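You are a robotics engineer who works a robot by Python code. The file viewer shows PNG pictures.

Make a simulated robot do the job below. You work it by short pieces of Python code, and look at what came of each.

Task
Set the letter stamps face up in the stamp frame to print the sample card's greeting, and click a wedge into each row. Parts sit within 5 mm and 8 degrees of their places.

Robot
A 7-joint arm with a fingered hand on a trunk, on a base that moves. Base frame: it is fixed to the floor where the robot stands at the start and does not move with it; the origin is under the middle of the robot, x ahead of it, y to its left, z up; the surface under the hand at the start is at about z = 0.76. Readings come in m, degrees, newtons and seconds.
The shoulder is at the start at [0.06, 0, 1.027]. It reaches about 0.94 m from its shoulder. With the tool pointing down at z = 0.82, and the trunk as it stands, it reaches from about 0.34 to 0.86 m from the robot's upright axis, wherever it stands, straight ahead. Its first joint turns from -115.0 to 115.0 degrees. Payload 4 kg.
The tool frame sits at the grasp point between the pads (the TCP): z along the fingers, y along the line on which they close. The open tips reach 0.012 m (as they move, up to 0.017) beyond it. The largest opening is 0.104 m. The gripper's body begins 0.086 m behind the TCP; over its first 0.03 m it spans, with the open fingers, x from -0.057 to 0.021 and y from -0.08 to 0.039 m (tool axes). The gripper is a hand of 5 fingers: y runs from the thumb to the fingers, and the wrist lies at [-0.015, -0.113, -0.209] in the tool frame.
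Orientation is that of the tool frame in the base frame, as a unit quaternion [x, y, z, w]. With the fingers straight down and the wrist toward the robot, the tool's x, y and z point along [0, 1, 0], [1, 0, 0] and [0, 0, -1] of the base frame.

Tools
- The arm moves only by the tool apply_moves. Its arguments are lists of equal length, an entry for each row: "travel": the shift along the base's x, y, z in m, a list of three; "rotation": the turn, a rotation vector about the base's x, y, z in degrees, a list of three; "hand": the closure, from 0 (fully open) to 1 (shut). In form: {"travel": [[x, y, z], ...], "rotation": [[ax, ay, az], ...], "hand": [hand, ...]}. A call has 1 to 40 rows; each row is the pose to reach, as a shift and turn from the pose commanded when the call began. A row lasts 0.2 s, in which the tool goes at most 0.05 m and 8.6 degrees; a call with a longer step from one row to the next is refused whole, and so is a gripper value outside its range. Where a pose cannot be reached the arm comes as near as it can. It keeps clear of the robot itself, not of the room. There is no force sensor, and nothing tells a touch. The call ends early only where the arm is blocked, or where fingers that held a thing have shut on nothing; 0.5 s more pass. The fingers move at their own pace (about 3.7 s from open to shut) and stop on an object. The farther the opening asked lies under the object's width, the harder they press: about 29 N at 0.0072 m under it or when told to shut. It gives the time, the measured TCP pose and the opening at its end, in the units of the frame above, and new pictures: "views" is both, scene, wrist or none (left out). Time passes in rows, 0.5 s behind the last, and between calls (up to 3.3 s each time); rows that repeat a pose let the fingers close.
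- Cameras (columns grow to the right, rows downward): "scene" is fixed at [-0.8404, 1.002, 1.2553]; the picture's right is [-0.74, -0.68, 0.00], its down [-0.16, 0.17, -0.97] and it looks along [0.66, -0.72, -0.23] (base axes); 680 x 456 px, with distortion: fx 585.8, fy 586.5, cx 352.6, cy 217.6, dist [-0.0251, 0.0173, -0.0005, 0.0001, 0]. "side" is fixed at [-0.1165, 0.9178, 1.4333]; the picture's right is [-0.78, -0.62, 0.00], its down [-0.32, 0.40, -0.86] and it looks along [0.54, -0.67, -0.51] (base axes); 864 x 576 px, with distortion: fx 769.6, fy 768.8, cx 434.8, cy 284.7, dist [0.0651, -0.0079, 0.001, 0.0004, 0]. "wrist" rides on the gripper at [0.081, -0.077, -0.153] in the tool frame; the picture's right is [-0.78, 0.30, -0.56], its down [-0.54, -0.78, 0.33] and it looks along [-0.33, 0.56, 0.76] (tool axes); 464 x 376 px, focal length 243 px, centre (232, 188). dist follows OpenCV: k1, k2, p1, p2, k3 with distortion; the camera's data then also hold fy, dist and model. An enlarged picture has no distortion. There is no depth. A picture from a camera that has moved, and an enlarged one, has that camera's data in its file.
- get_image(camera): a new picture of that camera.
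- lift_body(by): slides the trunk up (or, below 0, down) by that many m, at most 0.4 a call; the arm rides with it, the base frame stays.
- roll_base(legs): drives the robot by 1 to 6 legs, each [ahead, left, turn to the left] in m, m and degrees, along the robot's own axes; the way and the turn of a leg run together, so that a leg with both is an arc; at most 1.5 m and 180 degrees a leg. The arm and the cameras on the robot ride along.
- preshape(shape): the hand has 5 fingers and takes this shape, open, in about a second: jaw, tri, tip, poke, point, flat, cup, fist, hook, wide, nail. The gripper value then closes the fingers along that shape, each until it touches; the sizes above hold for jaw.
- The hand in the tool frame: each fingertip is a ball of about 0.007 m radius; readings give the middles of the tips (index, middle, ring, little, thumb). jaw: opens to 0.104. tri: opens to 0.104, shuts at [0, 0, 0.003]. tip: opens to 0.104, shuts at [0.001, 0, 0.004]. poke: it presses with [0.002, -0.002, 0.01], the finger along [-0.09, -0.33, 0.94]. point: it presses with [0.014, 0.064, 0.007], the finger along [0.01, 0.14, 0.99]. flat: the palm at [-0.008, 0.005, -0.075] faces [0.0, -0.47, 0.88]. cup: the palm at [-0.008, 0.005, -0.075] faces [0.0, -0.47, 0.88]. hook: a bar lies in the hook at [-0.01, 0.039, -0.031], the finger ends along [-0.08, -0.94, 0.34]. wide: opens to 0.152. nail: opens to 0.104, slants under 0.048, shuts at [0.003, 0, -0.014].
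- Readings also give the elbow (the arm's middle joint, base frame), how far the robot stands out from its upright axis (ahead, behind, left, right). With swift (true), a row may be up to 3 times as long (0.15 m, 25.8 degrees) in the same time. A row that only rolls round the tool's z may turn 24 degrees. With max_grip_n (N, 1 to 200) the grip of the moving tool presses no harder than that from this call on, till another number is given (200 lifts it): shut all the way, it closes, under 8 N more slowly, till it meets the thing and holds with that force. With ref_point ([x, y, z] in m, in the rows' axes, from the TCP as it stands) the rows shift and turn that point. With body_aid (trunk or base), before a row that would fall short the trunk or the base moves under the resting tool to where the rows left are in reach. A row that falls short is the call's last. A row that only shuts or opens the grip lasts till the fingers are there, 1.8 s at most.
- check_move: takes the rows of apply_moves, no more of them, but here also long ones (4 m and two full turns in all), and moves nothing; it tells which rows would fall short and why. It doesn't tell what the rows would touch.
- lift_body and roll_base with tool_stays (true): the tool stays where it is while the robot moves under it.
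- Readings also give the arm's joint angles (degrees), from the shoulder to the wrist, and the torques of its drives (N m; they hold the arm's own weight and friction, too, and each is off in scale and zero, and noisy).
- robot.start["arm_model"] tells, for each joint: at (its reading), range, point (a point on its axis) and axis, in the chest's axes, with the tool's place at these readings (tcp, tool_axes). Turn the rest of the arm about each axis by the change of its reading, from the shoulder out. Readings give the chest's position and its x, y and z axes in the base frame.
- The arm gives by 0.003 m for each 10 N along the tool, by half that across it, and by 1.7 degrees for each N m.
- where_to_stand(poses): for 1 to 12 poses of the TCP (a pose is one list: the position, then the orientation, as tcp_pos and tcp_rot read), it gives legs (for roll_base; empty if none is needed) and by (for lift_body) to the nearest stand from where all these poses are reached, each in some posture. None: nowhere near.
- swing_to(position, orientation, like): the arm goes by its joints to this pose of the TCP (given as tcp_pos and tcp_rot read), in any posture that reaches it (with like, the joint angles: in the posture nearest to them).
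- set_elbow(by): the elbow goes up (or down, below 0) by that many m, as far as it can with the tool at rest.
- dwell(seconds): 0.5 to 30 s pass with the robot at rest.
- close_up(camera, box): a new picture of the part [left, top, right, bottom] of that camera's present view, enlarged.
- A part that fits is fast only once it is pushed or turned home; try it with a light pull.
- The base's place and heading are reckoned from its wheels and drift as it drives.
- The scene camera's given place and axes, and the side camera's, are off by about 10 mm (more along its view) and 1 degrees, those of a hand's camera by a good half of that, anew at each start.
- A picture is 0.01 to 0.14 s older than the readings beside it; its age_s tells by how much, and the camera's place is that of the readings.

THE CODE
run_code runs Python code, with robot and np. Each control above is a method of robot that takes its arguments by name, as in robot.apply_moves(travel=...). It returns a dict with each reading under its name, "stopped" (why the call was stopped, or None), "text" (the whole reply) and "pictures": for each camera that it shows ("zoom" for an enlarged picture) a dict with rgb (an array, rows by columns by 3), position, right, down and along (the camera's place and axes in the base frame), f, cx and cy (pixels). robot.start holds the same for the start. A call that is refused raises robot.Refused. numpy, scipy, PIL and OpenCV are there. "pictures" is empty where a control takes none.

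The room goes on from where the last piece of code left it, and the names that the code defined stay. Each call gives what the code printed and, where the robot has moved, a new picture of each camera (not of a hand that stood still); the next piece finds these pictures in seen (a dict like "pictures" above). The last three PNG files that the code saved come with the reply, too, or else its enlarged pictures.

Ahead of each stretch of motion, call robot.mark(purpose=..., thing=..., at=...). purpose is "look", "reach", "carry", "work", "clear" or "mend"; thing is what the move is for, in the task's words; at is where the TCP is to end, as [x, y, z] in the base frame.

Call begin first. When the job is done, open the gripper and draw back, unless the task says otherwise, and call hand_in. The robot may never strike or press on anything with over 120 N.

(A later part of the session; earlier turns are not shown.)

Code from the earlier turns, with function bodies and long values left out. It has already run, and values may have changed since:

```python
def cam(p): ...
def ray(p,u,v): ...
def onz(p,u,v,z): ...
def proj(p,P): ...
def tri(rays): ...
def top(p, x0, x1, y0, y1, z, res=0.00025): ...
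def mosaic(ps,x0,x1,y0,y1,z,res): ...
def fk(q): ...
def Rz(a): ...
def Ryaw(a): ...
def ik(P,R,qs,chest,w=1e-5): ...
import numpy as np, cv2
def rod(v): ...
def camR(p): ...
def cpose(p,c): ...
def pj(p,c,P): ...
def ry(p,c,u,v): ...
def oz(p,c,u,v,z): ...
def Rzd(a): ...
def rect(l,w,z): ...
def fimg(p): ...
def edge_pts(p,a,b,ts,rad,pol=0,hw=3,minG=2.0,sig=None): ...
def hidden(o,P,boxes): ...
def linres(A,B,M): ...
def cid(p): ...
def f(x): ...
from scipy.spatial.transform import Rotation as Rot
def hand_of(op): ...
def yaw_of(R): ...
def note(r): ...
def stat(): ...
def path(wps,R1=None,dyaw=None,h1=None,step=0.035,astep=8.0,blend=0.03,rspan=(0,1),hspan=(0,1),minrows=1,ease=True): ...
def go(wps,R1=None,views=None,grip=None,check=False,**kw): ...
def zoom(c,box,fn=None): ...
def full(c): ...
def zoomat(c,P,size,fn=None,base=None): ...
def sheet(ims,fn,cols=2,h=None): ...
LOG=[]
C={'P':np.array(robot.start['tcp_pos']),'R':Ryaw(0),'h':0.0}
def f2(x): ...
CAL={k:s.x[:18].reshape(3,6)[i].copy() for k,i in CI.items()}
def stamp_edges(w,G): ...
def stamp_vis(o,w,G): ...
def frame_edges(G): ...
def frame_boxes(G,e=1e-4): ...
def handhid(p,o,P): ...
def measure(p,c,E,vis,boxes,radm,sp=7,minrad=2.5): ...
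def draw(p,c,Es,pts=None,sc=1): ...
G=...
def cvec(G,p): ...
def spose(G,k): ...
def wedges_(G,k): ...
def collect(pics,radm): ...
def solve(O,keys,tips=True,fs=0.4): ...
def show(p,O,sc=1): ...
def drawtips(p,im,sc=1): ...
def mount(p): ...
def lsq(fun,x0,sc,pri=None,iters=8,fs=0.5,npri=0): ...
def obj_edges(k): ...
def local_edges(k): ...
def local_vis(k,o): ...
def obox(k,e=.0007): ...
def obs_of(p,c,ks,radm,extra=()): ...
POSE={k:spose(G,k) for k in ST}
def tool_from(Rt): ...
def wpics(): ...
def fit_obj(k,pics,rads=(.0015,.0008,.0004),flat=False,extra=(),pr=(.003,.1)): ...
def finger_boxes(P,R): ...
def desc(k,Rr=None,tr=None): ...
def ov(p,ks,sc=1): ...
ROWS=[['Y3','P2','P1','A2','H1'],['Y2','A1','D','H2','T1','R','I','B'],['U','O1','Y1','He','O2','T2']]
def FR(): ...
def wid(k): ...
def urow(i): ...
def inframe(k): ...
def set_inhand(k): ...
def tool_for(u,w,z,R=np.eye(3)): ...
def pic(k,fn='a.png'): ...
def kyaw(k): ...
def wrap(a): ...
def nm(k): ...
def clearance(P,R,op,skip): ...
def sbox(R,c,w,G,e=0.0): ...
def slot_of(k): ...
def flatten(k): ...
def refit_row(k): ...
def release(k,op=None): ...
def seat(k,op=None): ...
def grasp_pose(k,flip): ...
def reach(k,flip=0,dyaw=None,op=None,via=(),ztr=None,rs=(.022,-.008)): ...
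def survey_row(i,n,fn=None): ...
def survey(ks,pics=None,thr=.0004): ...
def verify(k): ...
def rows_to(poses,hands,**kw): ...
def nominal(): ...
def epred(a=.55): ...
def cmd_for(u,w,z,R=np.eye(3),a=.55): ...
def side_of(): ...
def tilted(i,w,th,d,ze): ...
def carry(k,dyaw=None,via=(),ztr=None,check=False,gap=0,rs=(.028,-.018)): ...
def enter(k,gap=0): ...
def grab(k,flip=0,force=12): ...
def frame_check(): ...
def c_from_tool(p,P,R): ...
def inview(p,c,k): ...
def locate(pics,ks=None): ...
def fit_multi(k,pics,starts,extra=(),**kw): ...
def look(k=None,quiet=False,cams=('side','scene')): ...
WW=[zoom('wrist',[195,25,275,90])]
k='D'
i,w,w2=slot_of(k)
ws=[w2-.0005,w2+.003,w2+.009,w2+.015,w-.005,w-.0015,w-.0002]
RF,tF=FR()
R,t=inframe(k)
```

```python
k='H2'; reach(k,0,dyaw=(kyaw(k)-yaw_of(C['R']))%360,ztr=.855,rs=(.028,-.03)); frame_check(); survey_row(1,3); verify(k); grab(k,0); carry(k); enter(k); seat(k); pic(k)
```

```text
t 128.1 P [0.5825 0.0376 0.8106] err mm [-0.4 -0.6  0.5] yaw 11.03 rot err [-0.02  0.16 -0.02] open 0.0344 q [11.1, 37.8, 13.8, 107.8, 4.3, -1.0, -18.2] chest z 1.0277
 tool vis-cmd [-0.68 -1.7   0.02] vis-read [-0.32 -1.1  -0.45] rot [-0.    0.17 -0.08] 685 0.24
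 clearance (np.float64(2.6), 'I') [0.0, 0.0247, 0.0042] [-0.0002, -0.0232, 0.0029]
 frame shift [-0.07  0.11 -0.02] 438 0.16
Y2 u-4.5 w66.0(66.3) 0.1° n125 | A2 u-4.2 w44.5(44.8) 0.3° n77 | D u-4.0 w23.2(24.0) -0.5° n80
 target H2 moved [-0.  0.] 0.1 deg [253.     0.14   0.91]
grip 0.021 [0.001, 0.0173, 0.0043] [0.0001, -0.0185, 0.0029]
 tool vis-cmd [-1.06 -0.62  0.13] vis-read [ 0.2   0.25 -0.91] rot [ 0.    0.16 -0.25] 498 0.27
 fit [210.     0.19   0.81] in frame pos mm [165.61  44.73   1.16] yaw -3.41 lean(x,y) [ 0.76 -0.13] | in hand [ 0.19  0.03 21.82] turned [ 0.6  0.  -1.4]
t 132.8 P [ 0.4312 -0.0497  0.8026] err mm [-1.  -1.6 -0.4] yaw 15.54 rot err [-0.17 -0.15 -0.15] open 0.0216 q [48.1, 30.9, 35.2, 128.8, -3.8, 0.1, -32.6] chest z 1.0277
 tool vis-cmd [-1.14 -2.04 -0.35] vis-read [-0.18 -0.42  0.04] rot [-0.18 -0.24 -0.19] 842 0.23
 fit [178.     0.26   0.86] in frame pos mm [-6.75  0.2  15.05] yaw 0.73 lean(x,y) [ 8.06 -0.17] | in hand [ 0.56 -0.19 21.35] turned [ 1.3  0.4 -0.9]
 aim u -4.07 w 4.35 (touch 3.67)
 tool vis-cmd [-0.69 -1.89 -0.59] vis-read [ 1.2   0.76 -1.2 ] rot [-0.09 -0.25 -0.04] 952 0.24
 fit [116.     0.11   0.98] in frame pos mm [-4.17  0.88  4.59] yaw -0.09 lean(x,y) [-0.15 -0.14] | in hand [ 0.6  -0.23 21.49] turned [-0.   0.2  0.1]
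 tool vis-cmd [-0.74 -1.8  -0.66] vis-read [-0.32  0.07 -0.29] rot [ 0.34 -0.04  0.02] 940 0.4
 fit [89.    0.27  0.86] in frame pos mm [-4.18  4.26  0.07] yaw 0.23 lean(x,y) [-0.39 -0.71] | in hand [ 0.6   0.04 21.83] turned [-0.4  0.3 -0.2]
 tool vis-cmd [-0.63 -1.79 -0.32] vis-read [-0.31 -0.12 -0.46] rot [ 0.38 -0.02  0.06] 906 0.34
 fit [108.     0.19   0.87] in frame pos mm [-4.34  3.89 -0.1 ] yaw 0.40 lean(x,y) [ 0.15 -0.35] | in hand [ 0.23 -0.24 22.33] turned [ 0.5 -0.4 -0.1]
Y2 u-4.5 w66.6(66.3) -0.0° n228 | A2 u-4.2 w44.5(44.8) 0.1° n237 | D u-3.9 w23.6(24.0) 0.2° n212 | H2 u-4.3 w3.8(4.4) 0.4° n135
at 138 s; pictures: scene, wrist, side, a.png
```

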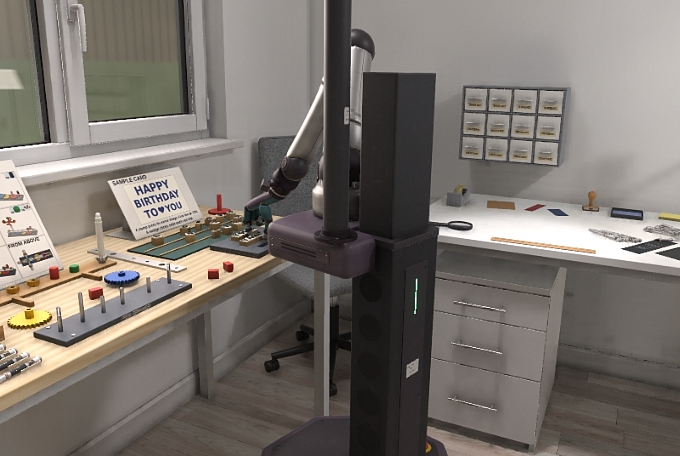

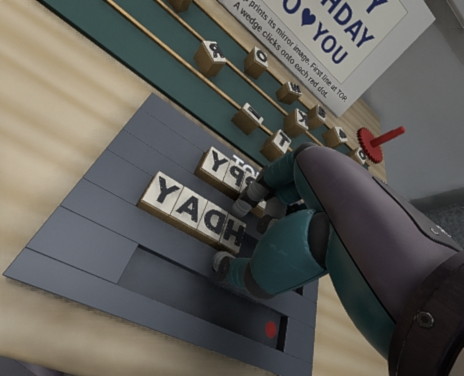

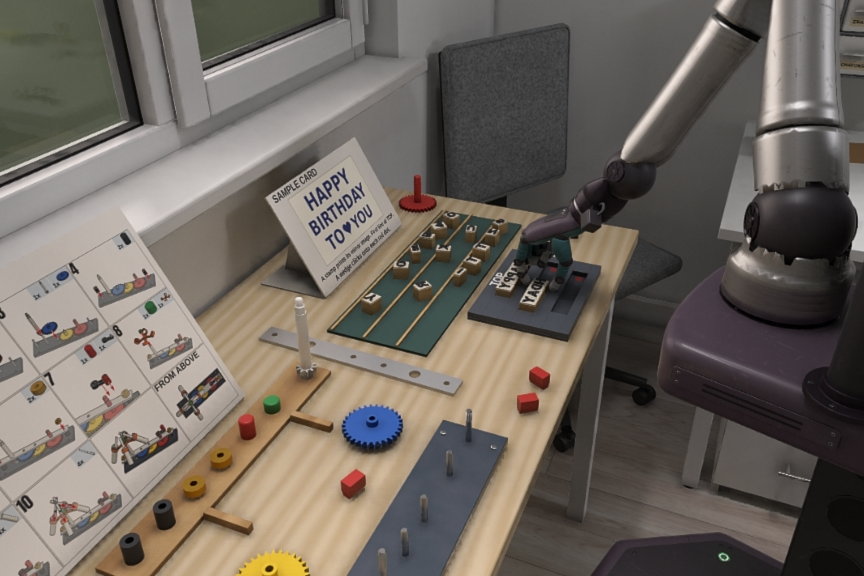

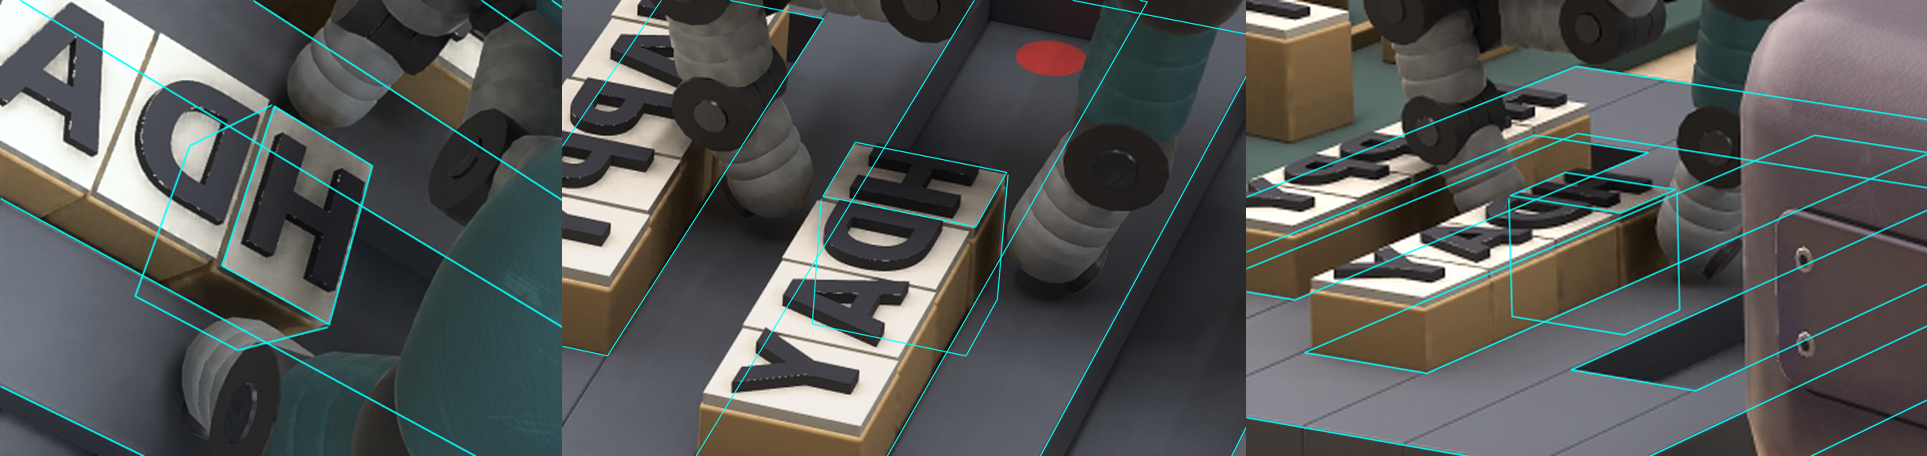

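```python
def face(k,p=None,res=.00015,h=.018):
    R,t=POSE[k]; p=p or zoomat('side',t+[0,0,.02],.1); a=np.arange(h,-h,-res); U,W_=np.meshgrid(a,a,indexing='ij')
    uv=pj(p,p.get('c',CAL[p['cam']]),np.stack([U,W_,np.full_like(U,.0256)],-1)@R.T+t).astype(np.float32); return cv2.remap(p['rgb'],uv[...,0],uv[...,1],cv2.INTER_CUBIC)
sheet([face(j) for j in ROWS[1][4:]+ROWS[2]],'b.png',5)
def wid(k): return G[k+'_w']+.00045
k='T1'; reach(k,0); survey_row(1,4); verify(k); grab(k,0); carry(k); enter(k); seat(k); pic(k)
```

```text
t 139.6 P [ 0.5589 -0.0344  0.8107] err mm [-1.9  1.2  0.6] yaw 4.94 rot err [-0.08 -0.08  0.04] open 0.0318 q [24.1, 36.3, 18.4, 112.2, 5.4, -3.1, -23.1] chest z 1.0257
 tool vis-cmd [-1.36  0.23  0.61] vis-read [ 0.58 -1.    0.05] rot [-0.05 -0.2   0.07] 898 0.16
 clearance (np.float64(15.5), 'K') [0.0002, 0.0241, 0.0038] [-0.0002, -0.0239, 0.0033]
Y2 u-4.5 w66.5(66.3) -0.0° n130 | A2 u-4.2 w45.0(44.8) 0.0° n75 | D u-3.9 w24.1(23.8) -0.1° n65 | H2 u-4.4 w4.2(4.2) -0.1° n81
 target T1 moved [-0.  0.] 0.1 deg [266.     0.14   0.94]
grip 0.0208 [0.0, 0.017, 0.0044] [0.0006, -0.019, 0.0033]
 tool vis-cmd [ 0.08 -0.6  -0.43] vis-read [ 0.81  0.91 -1.1 ] rot [-0.12 -0.27 -0.04] 699 0.22
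 fit [228.     0.17   0.75] in frame pos mm [125.99 -20.8    1.34] yaw -10.31 lean(x,y) [-0.91  0.03] | in hand [ 1.28  0.05 20.75] turned [-0.6  0.3 -0.4]
t 144.1 P [ 0.4357 -0.0662  0.8014] err mm [-2.1  1.  -0.5] yaw 15.55 rot err [ 0.02  0.28 -0.17] open 0.0205 q [51.1, 32.5, 36.1, 126.6, -3.4, 2.2, -35.6] chest z 1.0264
 tool vis-cmd [-0.54  0.7   0.46] vis-read [ 1.56 -0.35  0.93] rot [ 0.01  0.08 -0.13] 963 0.25
 fit [181.     0.17   0.92] in frame pos mm [ -5.2  -16.31  15.5 ] yaw -0.20 lean(x,y) [ 7.04 -0.45] | in hand [ 1.46 -0.19 20.6 ] turned [-0.   0.4  0.1]
 aim u -4.07 w -15.34 (touch -15.31)
 tool vis-cmd [-0.05 -0.17 -0.32] vis-read [-1.22 -0.64 -0.32] rot [0.16 0.13 0.17] 1037 0.27
 fit [149.     0.1    0.94] in frame pos mm [ -3.97 -17.94   4.44] yaw -0.01 lean(x,y) [-0.1  -0.18] | in hand [ 1.47 -0.32 20.72] turned [-0.1 -0.   0.2]
 tool vis-cmd [ 0.08 -0.23 -0.84] vis-read [-0.05 -1.9  -1.01] rot [0.32 0.02 0.08] 1027 0.3
 fit [135.     0.1    0.82] in frame pos mm [ -3.72 -15.3    0.32] yaw 0.77 lean(x,y) [-0.28 -0.12] | in hand [ 1.2  -0.24 20.85] turned [-0.2 -0.1 -0.8]
 tool vis-cmd [ 0.35 -0.25 -0.61] vis-read [ 0.01 -1.92 -0.98] rot [0.31 0.01 0.09] 1029 0.29
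 fit [185.     0.3    0.89] in frame pos mm [ -3.69 -15.15   0.08] yaw 0.52 lean(x,y) [ 0.14 -0.75] | in hand [ 1.44 -0.46 21.32] turned [0.4 0.7 0.3]
Y2 u-4.5 w66.5(66.3) 0.1° n181 | A2 u-4.2 w45.0(44.8) 0.1° n137 | D u-3.9 w24.1(23.8) 0.0° n181 | H2 u-4.3 w4.3(4.2) 0.3° n207 | T1 u-3.6 w-15.5(-15.3) 0.4° n194
at 148 s; pictures: scene, wrist, side, b.png, a.png
```

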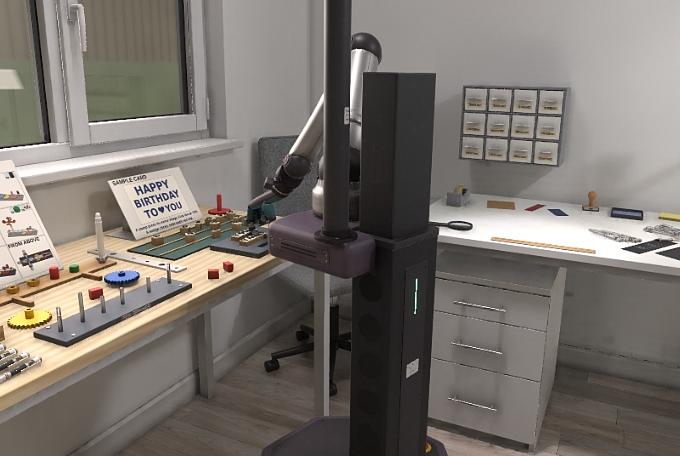

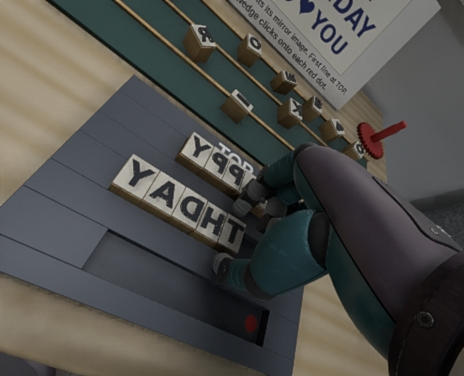

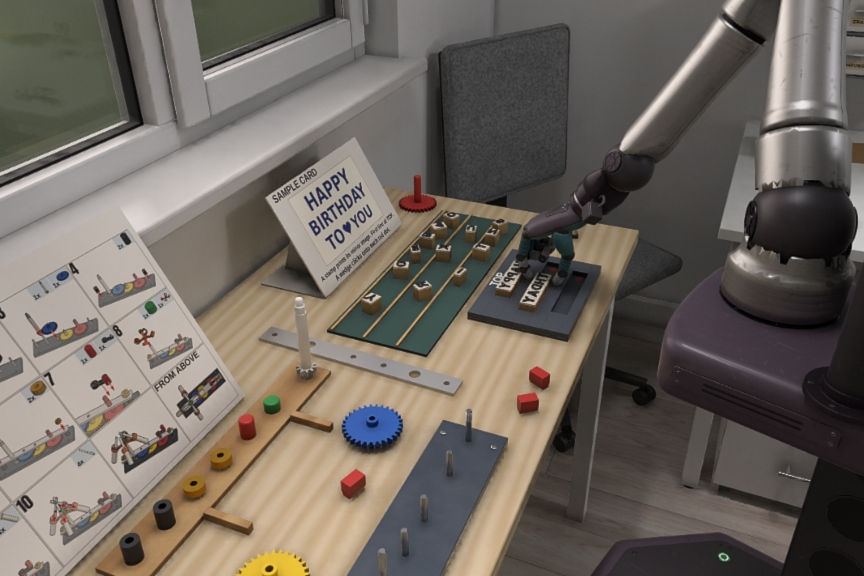

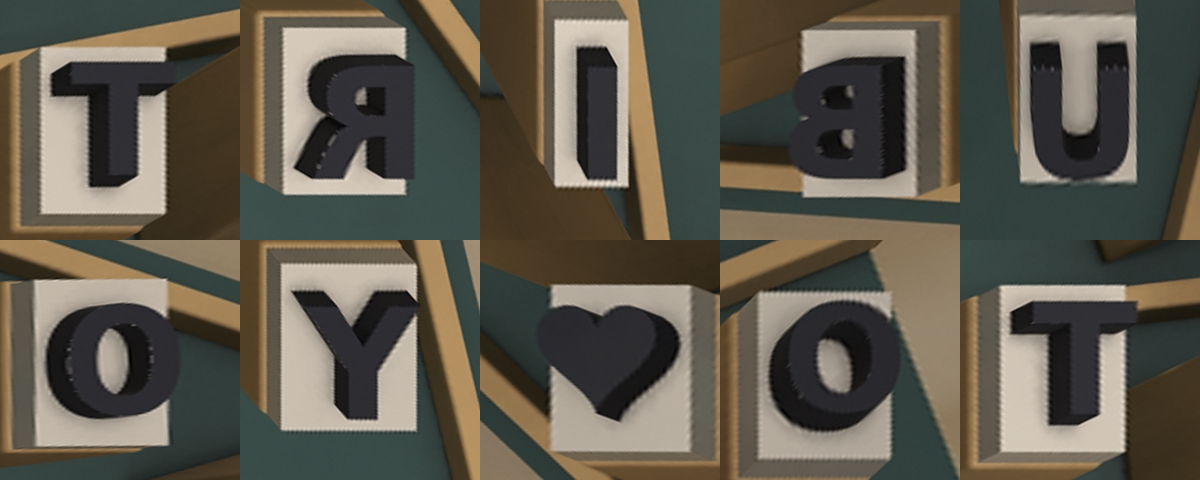

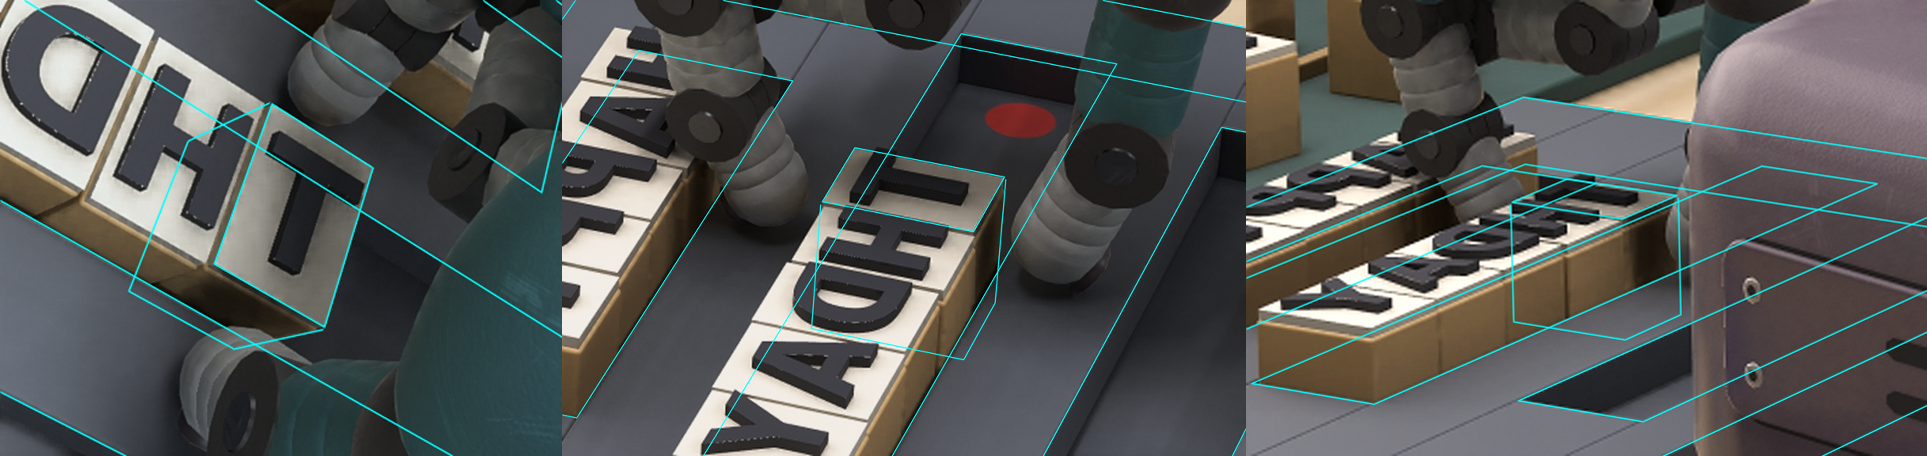

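```python
_look=look
def look(k=None,quiet=False):
    u=pj(robot.start['pictures']['scene'],CAL['scene'],C['Pm'])[0]
    return _look(k,quiet,cams=('side','scene') if u<262 else ('side',))
print(pj(robot.start['pictures']['scene'],CAL['scene'],C['Pm']))
k='R'; reach(k,0,ztr=.845,rs=(.025,-.018)); survey_row(1,5); verify(k); grab(k,0); carry(k); enter(k); seat(k); pic(k)
```

```text
[260.5432 233.1145]
t 150.8 P [0.5758 0.0837 0.8092] err mm [ 0.6 -0.9 -0.9] yaw 70.30 rot err [-0.07  0.25  0.12] open 0.0337 q [40.0, 62.0, 56.7, 91.2, -20.2, 35.2, -62.8] chest z 1.0271
 tool vis-cmd [-0.54 -1.96 -1.76] vis-read [-1.16 -1.05 -0.82] rot [-0.06  0.09  0.02] 401 0.11
 clearance (np.float64(26.7), 'I') [0.0002, 0.0243, 0.0041] [-0.0001, -0.0249, 0.0029]
Y2 u-4.5 w66.5(66.3) 0.0° n128 | A2 u-4.2 w45.0(44.8) 0.0° n73 | D u-4.0 w24.1(23.8) -0.2° n66 | H2 u-4.4 w4.3(4.2) 0.4° n60 | T1 u-3.7 w-15.5(-15.3) 0.2° n97
 target R moved [-0. -0.] 0.1 deg [266.     0.15   0.95]
grip 0.0218 [0.0015, 0.0171, 0.0031] [0.0007, -0.0191, 0.0022]
 tool vis-cmd [-0.45 -1.41 -1.69] vis-read [ 0.27 -1.3  -0.85] rot [-0.07  0.05 -0.09] 249 0.11
 fit [244.     0.4    0.87] in frame pos mm [170.45  91.11   1.74] yaw 56.04 lean(x,y) [-0.14 -0.14] | in hand [ 0.9   0.12 20.4 ] turned [-0.3 -0.1 -1.6]
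t 156.1 P [ 0.4412 -0.0864  0.801 ] err mm [-1.7 -0.4 -0.5] yaw 15.81 rot err [0.12 0.22 0.08] open 0.0221 q [55.5, 34.5, 38.0, 124.6, -8.1, 4.1, -34.7] chest z 1.0269
 tool vis-cmd [-1.56 -0.52 -0.43] vis-read [ 0.09 -0.16  0.11] rot [0.08 0.01 0.06] 1032 0.2
 fit [121.     0.17   0.96] in frame pos mm [ -6.32 -36.36  14.39] yaw -0.03 lean(x,y) [ 6.59 -0.96] | in hand [ 1.75  0.19 20.44] turned [-0.4  0.9  0.1]
 aim u -4.07 w -34.94 (touch -35.03)
 tool vis-cmd [-0.58 -0.26  0.25] vis-read [ 0.13 -0.13 -0.29] rot [-0.1  -0.   -0.09] 1131 0.21
 fit [96.    0.08  0.98] in frame pos mm [ -3.77 -37.26   5.55] yaw -0.33 lean(x,y) [0.12 0.17] | in hand [ 1.73  0.06 20.52] turned [ 0.1 -0.   0.2]
 tool vis-cmd [-1.13 -0.52 -0.01] vis-read [-0.36 -0.89  0.32] rot [0.12 0.   0.06] 1115 0.25
 fit [89.    0.04  1.  ] in frame pos mm [ -4.7  -34.72   0.97] yaw 0.10 lean(x,y) [-0.16 -0.13] | in hand [ 1.63  0.14 20.72] turned [-0.1 -0.   0. ]
 tool vis-cmd [-0.26 -0.67 -0.61] vis-read [ 0.51 -0.74 -0.77] rot [ 0.08 -0.03  0.03] 1062 0.23
 fit [122.     0.11   0.94] in frame pos mm [ -3.89 -35.21   0.  ] yaw 0.20 lean(x,y) [ 0.15 -0.29] | in hand [ 1.55  0.15 21.09] turned [ 0.3  0.2 -0.1]
Y2 u-4.6 w66.5(66.3) 0.1° n28 | A2 u-4.2 w44.9(44.8) 0.1° n107 | D u-3.9 w24.1(23.8) -0.1° n106 | H2 u-4.3 w4.3(4.2) 0.3° n141 | T1 u-3.7 w-15.2(-15.3) 0.0° n187 | R u-3.8 w-35.3(-34.9) 0.3° n140
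at 160 s; pictures: scene, wrist, side, a.png
```

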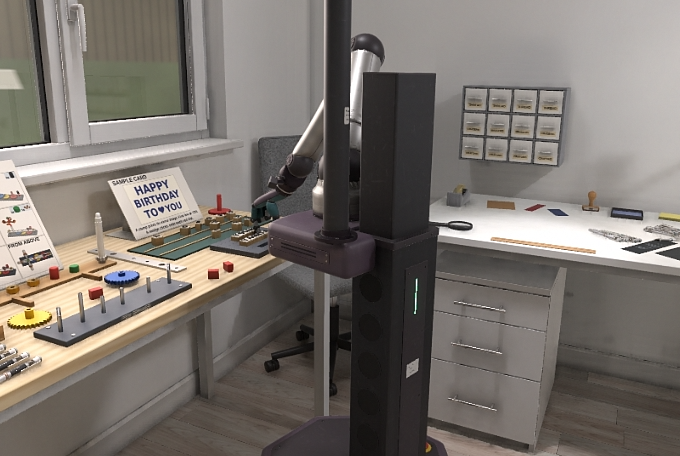

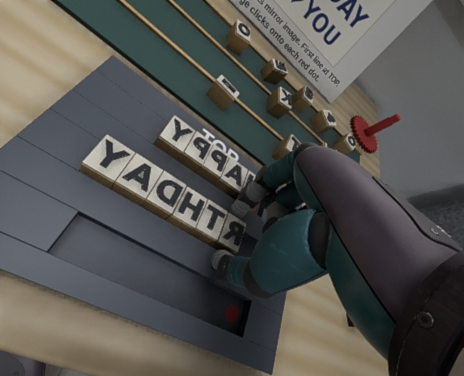

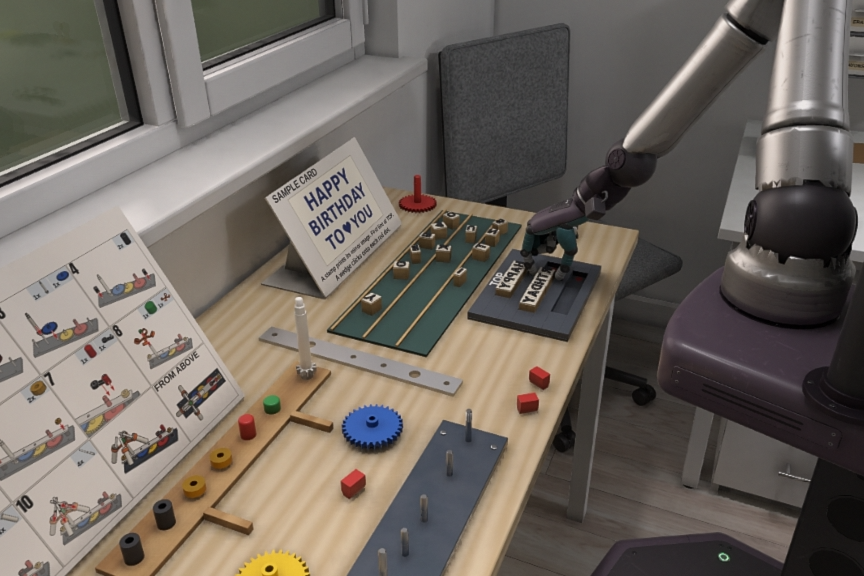

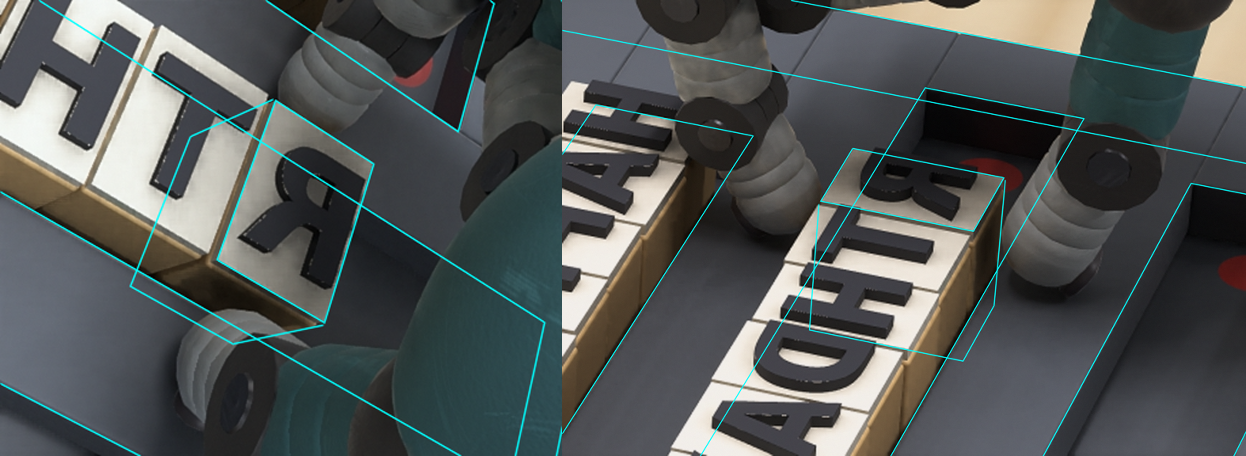

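```python
print(C['r']['opening'],C['r']['fingertips'])
for l in LOG[-20:]: print(l[2]['t'],l[2]['opening'],l[2]['fingertips'][0],l[2]['fingertips'][4])
sheet([zoomat('side',C['Pv'],.08),zoom('wrist',[205,195,285,260])],'a.png',2)
```

```text
0.0308 [[0.0006, 0.0219, 0.0047], [-0.0082, -0.0015, -0.0586], [-0.0261, -0.0039, -0.0657], [-0.037, -0.0047, -0.0709], [0.0004, -0.0229, 0.0025]]
120.8 0.023 [0.0002, 0.0178, 0.0043] [0.0001, -0.018, 0.0025]
122.4 0.0349 [0.0, 0.0247, 0.0042] [-0.0002, -0.0232, 0.0029]
128.1 0.0344 [0.0, 0.0247, 0.0042] [-0.0002, -0.0232, 0.0029]
130.5 0.021 [0.001, 0.0173, 0.0043] [0.0001, -0.0185, 0.0029]
132.8 0.0216 [0.001, 0.0173, 0.0043] [0.0001, -0.0185, 0.0029]
135.0 0.0217 [0.001, 0.0173, 0.0043] [0.0001, -0.0185, 0.0029]
135.9 0.0217 [0.001, 0.0173, 0.0043] [0.0001, -0.0185, 0.0029]
137.5 0.0317 [0.0002, 0.0241, 0.0038] [-0.0002, -0.0239, 0.0033]
139.6 0.0318 [0.0002, 0.0241, 0.0038] [-0.0002, -0.0239, 0.0033]
142.1 0.0208 [0.0, 0.017, 0.0044] [0.0006, -0.019, 0.0033]
144.1 0.0205 [0.0, 0.017, 0.0044] [0.0006, -0.019, 0.0033]
145.7 0.0201 [0.0005, 0.0156, 0.004] [0.0006, -0.019, 0.0033]
146.7 0.02 [0.0005, 0.0156, 0.004] [0.0006, -0.019, 0.0033]
148.2 0.0337 [0.0002, 0.0243, 0.0041] [-0.0001, -0.0249, 0.0029]
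150.8 0.0337 [0.0002, 0.0243, 0.0041] [-0.0001, -0.0249, 0.0029]
153.3 0.0218 [0.0015, 0.0171, 0.0031] [0.0007, -0.0191, 0.0022]
156.1 0.0221 [0.0015, 0.0171, 0.0031] [0.0013, -0.0192, 0.0031]
157.6 0.0221 [0.0015, 0.0171, 0.0031] [0.0013, -0.0192, 0.0031]
158.5 0.0221 [0.0015, 0.0171, 0.0031] [0.0013, -0.0192, 0.0031]
159.5 0.0308 [0.0006, 0.0219, 0.0047] [0.0004, -0.0229, 0.0025]
at 160 s; pictures: a.png
```

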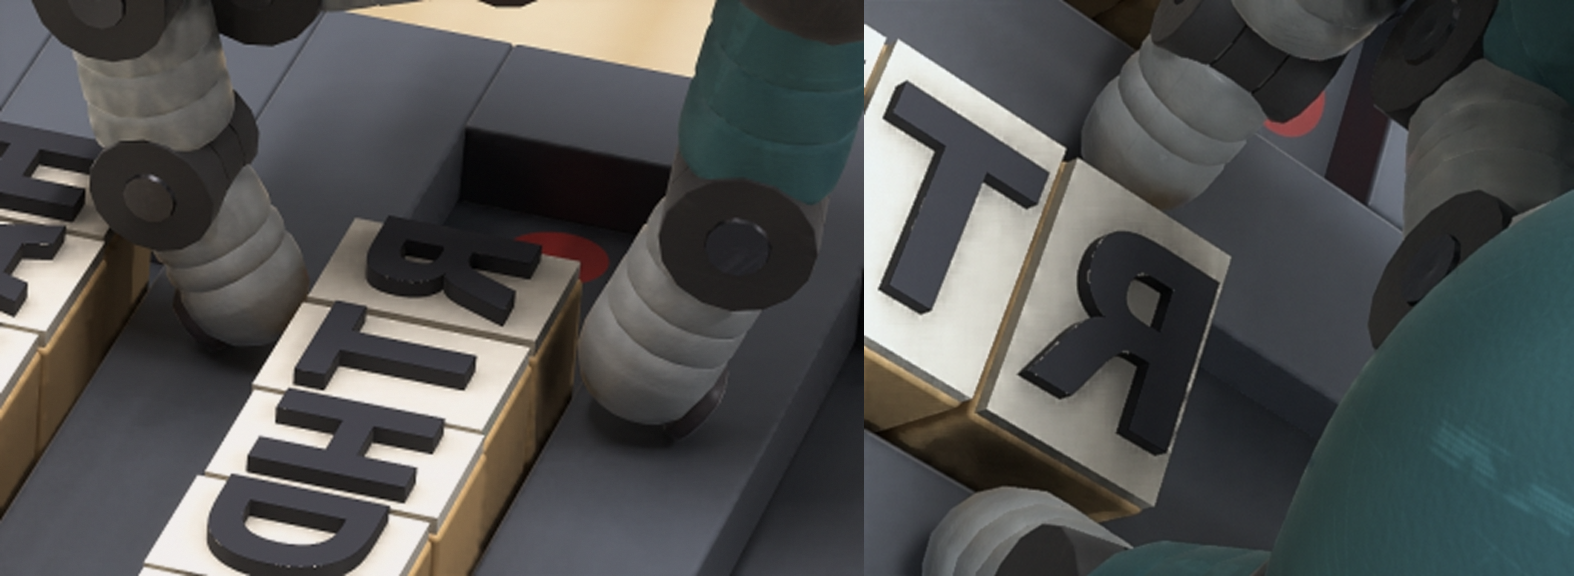

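```python
k='I'; reach(k,0,ztr=.845,rs=(.025,-.018)); survey_row(1,6); verify(k); grab(k,0); pic(k,'b.png'); assert abs(C['ih'][1][0]-.0007)<.0028
carry(k); pic(k)
```

```text
t 162.7 P [0.5548 0.0083 0.8102] err mm [ 0.7 -1.2  0.1] yaw 98.02 rot err [ 0.24 -0.1  -0.02] open 0.0327 q [48.0, 72.9, 67.6, 81.1, -29.1, 64.5, -87.2] chest z 1.0271
 tool vis-cmd [-0.36 -2.05 -0.47] vis-read [-1.06 -0.86 -0.54] rot [ 0.14 -0.11 -0.09] 665 0.16
 clearance (np.float64(47.4), 'K') [-0.0005, 0.0226, 0.0041] [0.0002, -0.0236, 0.0036]
Y2 u-4.5 w66.4(66.3) 0.0° n117 | A2 u-4.2 w44.9(44.8) -0.0° n57 | D u-3.9 w24.1(23.8) -0.2° n65 | H2 u-4.3 w4.3(4.2) 0.2° n58 | T1 u-3.8 w-15.2(-15.3) -0.2° n78 | R u-3.9 w-35.3(-34.9) 0.0° n62
 target I moved [-0.  0.] -0.2 deg [232.     0.15   0.86]
grip 0.0233 [-0.0006, 0.0175, 0.004] [0.0004, -0.0188, 0.0032]
 tool vis-cmd [-1.28 -1.73 -1.05] vis-read [ 1.06 -1.05 -0.32] rot [ 0.15 -0.12  0.07] 592 0.16
 fit [144.     0.45   0.77] in frame pos mm [130.04  24.36   2.56] yaw 82.59 lean(x,y) [-4.34  0.75] | in hand [-0.38  0.46 19.51] turned [ 0.3 -4.3 -0.4]
t 168.5 P [ 0.4445 -0.1013  0.8002] err mm [-2.1  0.5 -0.5] yaw 15.48 rot err [-0.04  0.08  0.19] open 0.0233 q [64.5, 40.0, 44.7, 121.2, -16.4, 9.1, -30.0] chest z 1.027
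 tool vis-cmd [-1.57 -0.15 -0.7 ] vis-read [ 0.54 -0.6  -0.19] rot [ 0.13 -0.02  0.17] 1070 0.19
 fit [94.    0.15  0.95] in frame pos mm [ -7.01 -52.9   13.46] yaw 0.19 lean(x,y) [ 6.97 -4.34] | in hand [-0.51 -0.11 20.3 ] turned [0.1 4.2 0. ]
 aim u -4.07 w -50.69 (touch -51.03)
at 168 s; pictures: scene, wrist, side, b.png, a.png
```

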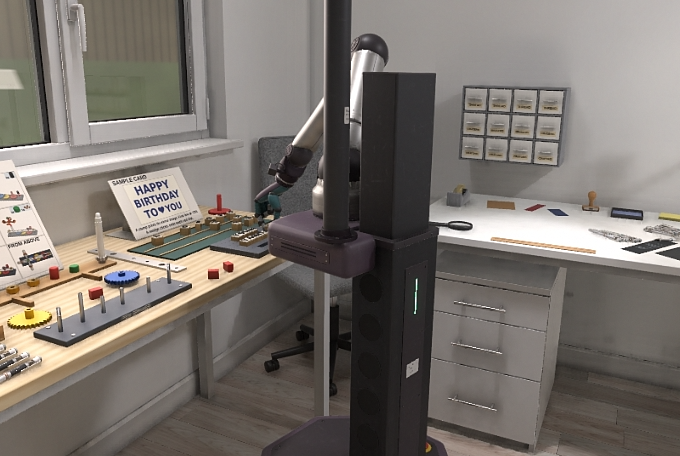

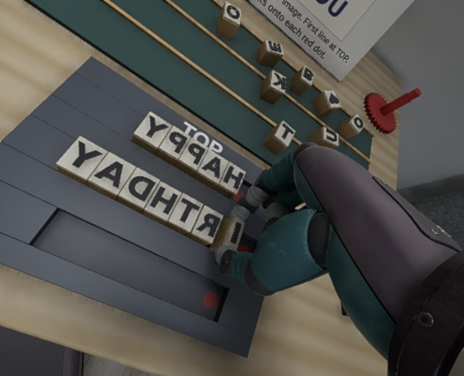

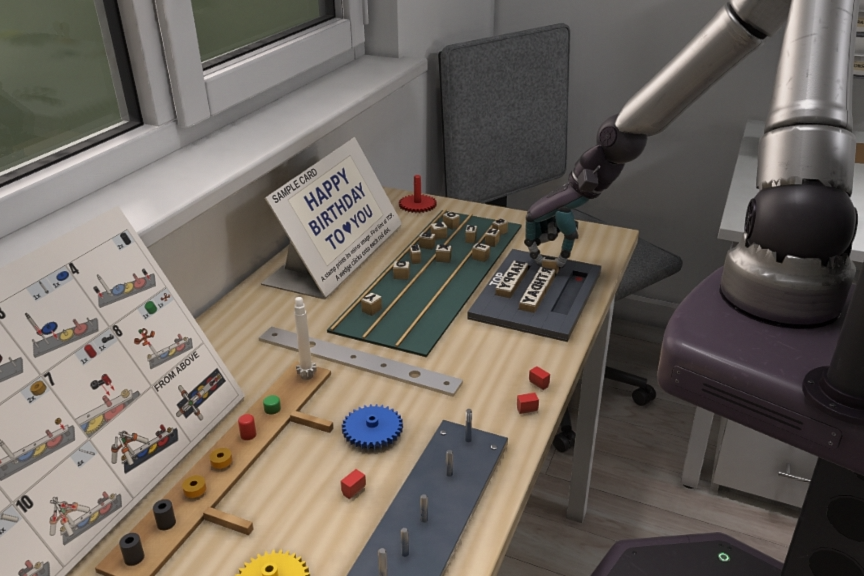

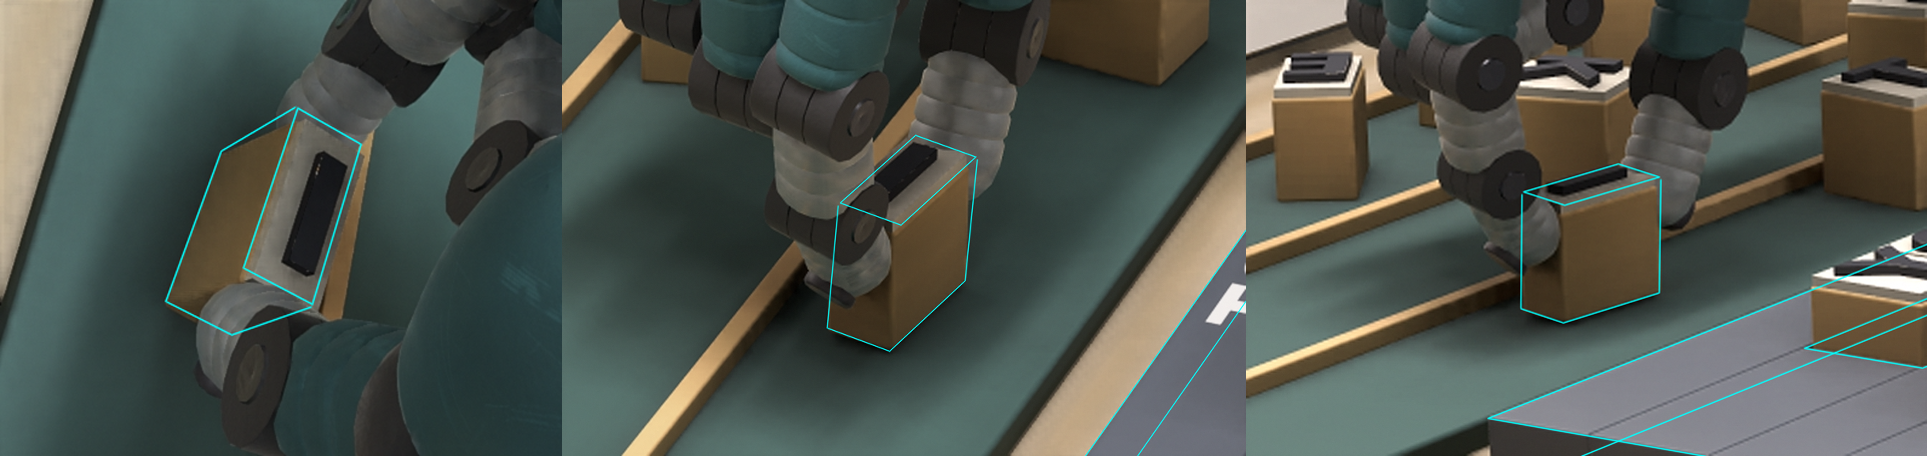

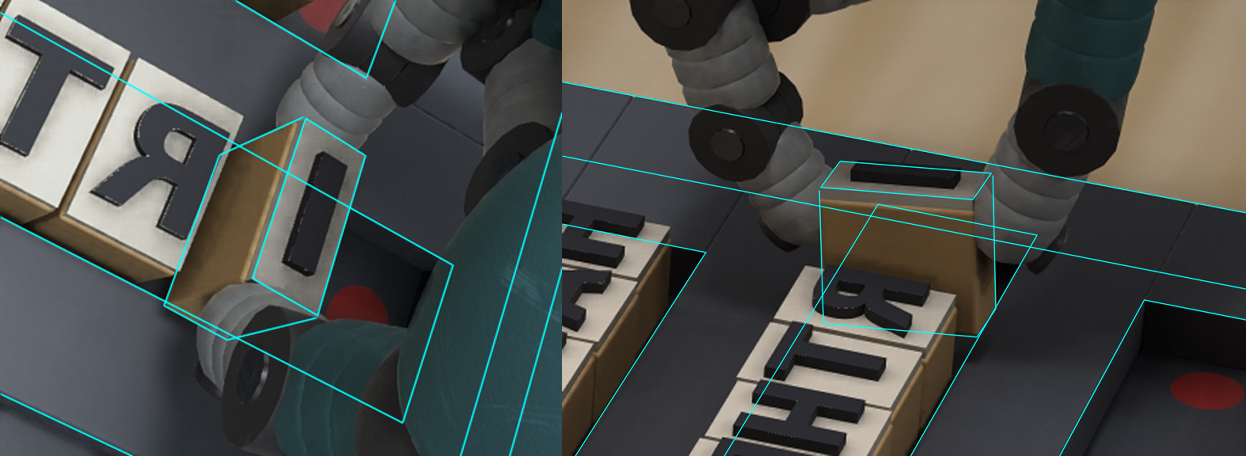

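```python
def seat(k,op=None,short=0.):
    i,w,w2=slot_of(k); zl=max(.0006,.0217-C['ih'][1][2]); w-=short
    rows_to([cmd_for(urow(i),min(w2,w)-.001,.0028),cmd_for(urow(i),w,zl)],[1,1]); look(k)
    R,t=inframe(k); assert t[2]<.003 and abs(t[1]-w)<.0018,'not seated'
    release(k,op)
enter(k); seat(k,short=.001,op=.035); pic(k)
```

```text
tool vis-cmd [-0.69 -0.68 -1.23] vis-read [ 0.87 -0.28  0.3 ] rot [0.08 0.05 0.15] 1173 0.24
 fit [81.    0.11  1.  ] in frame pos mm [ -3.82 -53.9    4.1 ] yaw 0.27 lean(x,y) [-0.26  0.1 ] | in hand [-0.67 -0.01 20.49] turned [-0.3 -0.1 -0.2]
 tool vis-cmd [-0.7  -0.72 -1.07] vis-read [ 0.46 -0.24 -0.64] rot [ 0.1  -0.26 -0.14] 1193 0.26
 fit [81.    0.08  1.  ] in frame pos mm [ -4.22 -51.48   1.02] yaw -0.25 lean(x,y) [-0.25 -0.04] | in hand [-0.6  -0.02 20.43] turned [0.  0.1 0. ]
 tool vis-cmd [-0.83 -0.63 -1.13] vis-read [ 0.43 -0.25 -0.7 ] rot [ 0.1  -0.23 -0.15] 1192 0.27
 fit [117.     0.3    0.93] in frame pos mm [ -4.37 -50.31   0.3 ] yaw -0.86 lean(x,y) [ 0.15 -1.7 ] | in hand [ 0.44 -0.09 21.09] turned [0.4 1.6 0.6]
Y2 u-4.5 w66.4(66.3) 0.1° n11 | A2 u-4.2 w44.9(44.8) -0.1° n76 | D u-3.9 w24.1(23.8) 0.1° n102 | H2 u-4.3 w4.3(4.2) 0.3° n110 | T1 u-3.7 w-15.2(-15.3) 0.0° n170 | R u-3.8 w-35.3(-34.9) 0.1° n164 | I u-4.2 w-51.2(-50.7) -0.8° n105
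at 172 s; pictures: scene, wrist, side, a.png
```

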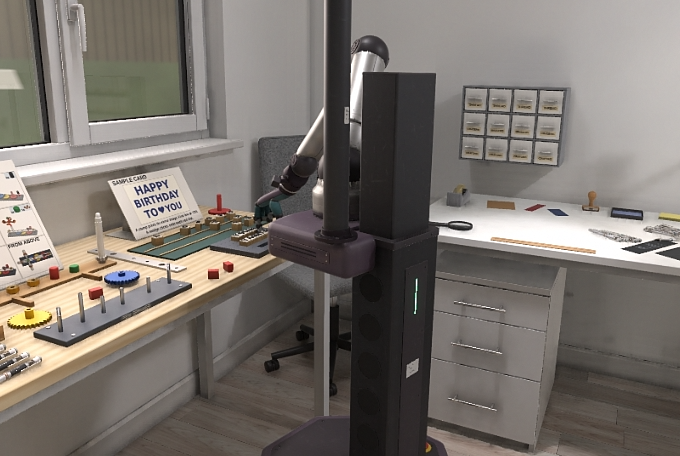

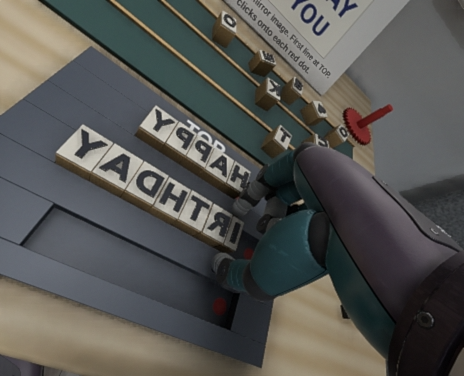

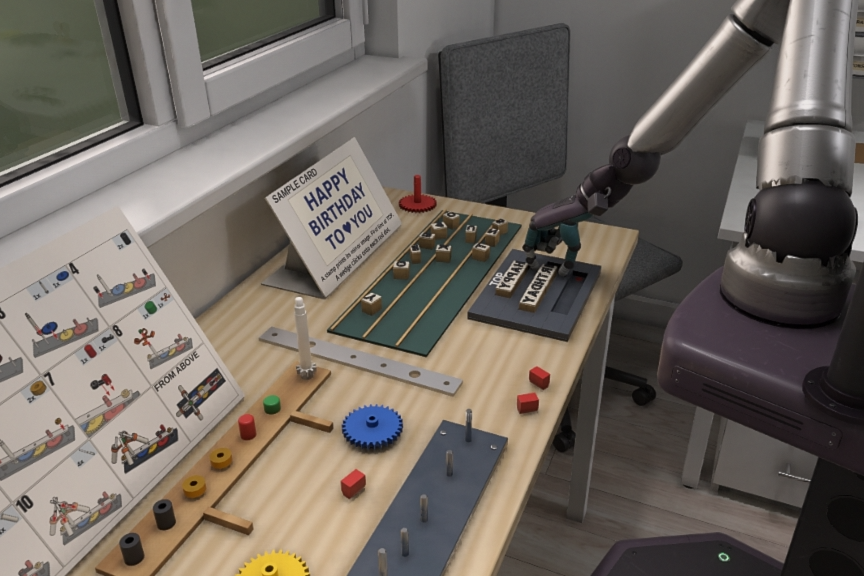

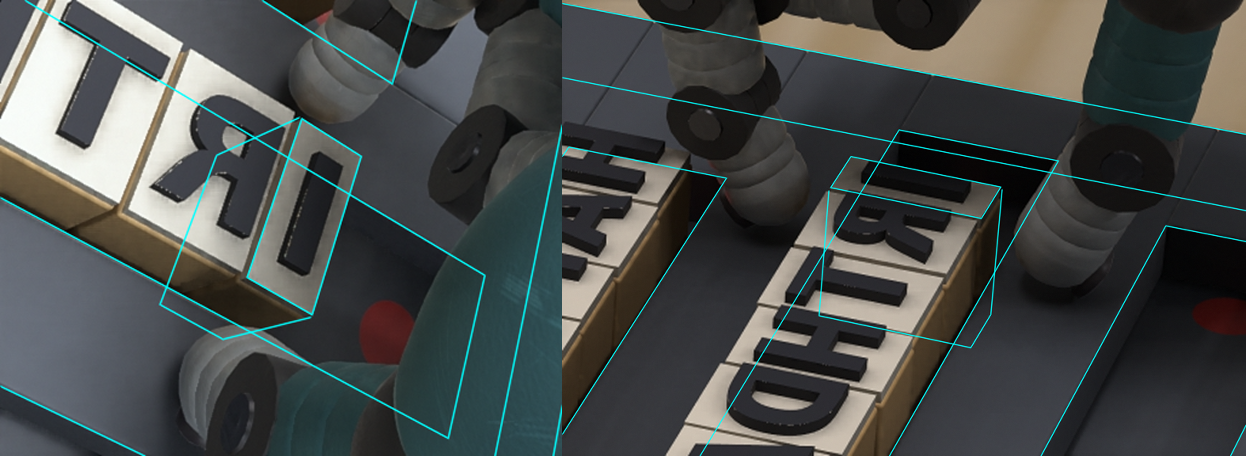

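```python
def nominal():
    Rh,th=C['ih']; Rn=np.round(Rh); c=th+Rh@[0,0,.018]
    if np.degrees(Rot.from_matrix(Rn@Rh.T).magnitude())<6: C['ih']=(Rn,c-Rn@[0,0,.018])
ZG=.0221
k='B'; reach(k,1,op=.035); survey_row(1,7); verify(k); grab(k,1); pic(k,'b.png'); carry(k,dyaw=wrap(G['Fy']-kyaw(k)+180)-180,ztr=.845); pic(k)
```

```text
t 175.0 P [ 0.6817 -0.0588  0.8086] err mm [-0.5  0.8 -1.9] yaw 19.22 rot err [-0.16 -0.03 -0.18] open 0.0362 q [34.3, 55.6, 35.1, 82.0, -18.6, 17.7, -23.6] chest z 1.0286
 tool vis-cmd [-1.06  0.3  -1.3 ] vis-read [-0.55 -0.5   0.63] rot [-0.04 -0.19 -0.1 ] 465 0.23
 clearance (np.float64(21.5), 'K') [0.0, 0.0239, 0.0039] [0.0003, -0.0252, 0.0033]
Y2 u-4.5 w66.6(66.3) -0.1° n128 | A2 u-4.2 w45.1(44.8) -0.0° n71 | D u-3.9 w24.1(23.8) -0.1° n65 | H2 u-4.3 w4.4(4.2) 0.2° n58 | T1 u-3.7 w-15.1(-15.3) -0.1° n76 | R u-3.8 w-35.1(-34.9) -0.1° n64 | I u-4.2 w-51.1(-50.7) -1.1° n50
 target B moved [ 0. -0.] 0.2 deg [264.     0.15   0.96]
grip 0.0226 [0.0003, 0.0169, 0.0044] [-0.0001, -0.0189, 0.003]
 tool vis-cmd [-0.17 -0.01 -0.61] vis-read [ 0.51 -0.16  0.18] rot [ 0.04 -0.11 -0.3 ] 354 0.31
 fit [217.     0.25   0.83] in frame pos mm [235.99 -76.95   1.31] yaw -176.16 lean(x,y) [0.19 0.14] | in hand [ 0.36  0.21 22.06] turned [ 0.3 -0.1 -0.3]
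t 183.6 P [ 0.4462 -0.1176  0.8026] err mm [-2.2 -2.2 -0.6] yaw -164.36 rot err [-0.07  0.03 -0.07] open 0.0226 q [-28.0, 58.6, -55.8, 95.1, 28.6, 74.8, 128.1] chest z 1.0263
 tool vis-cmd [ 0.44 -1.36 -0.2 ] vis-read [2.64 0.79 0.43] rot [-0.04  0.02 -0.02] 712 0.33
 fit [104.     0.17   0.75] in frame pos mm [ -2.55 -69.16  13.26] yaw 0.55 lean(x,y) [-7.16  0.89] | in hand [-0.16  0.47 23.48] turned [ 0.2  0.8 -0.6]
 aim u -4.07 w -65.76 (touch -66.16)
at 184 s; pictures: scene, wrist, side, b.png, a.png
```

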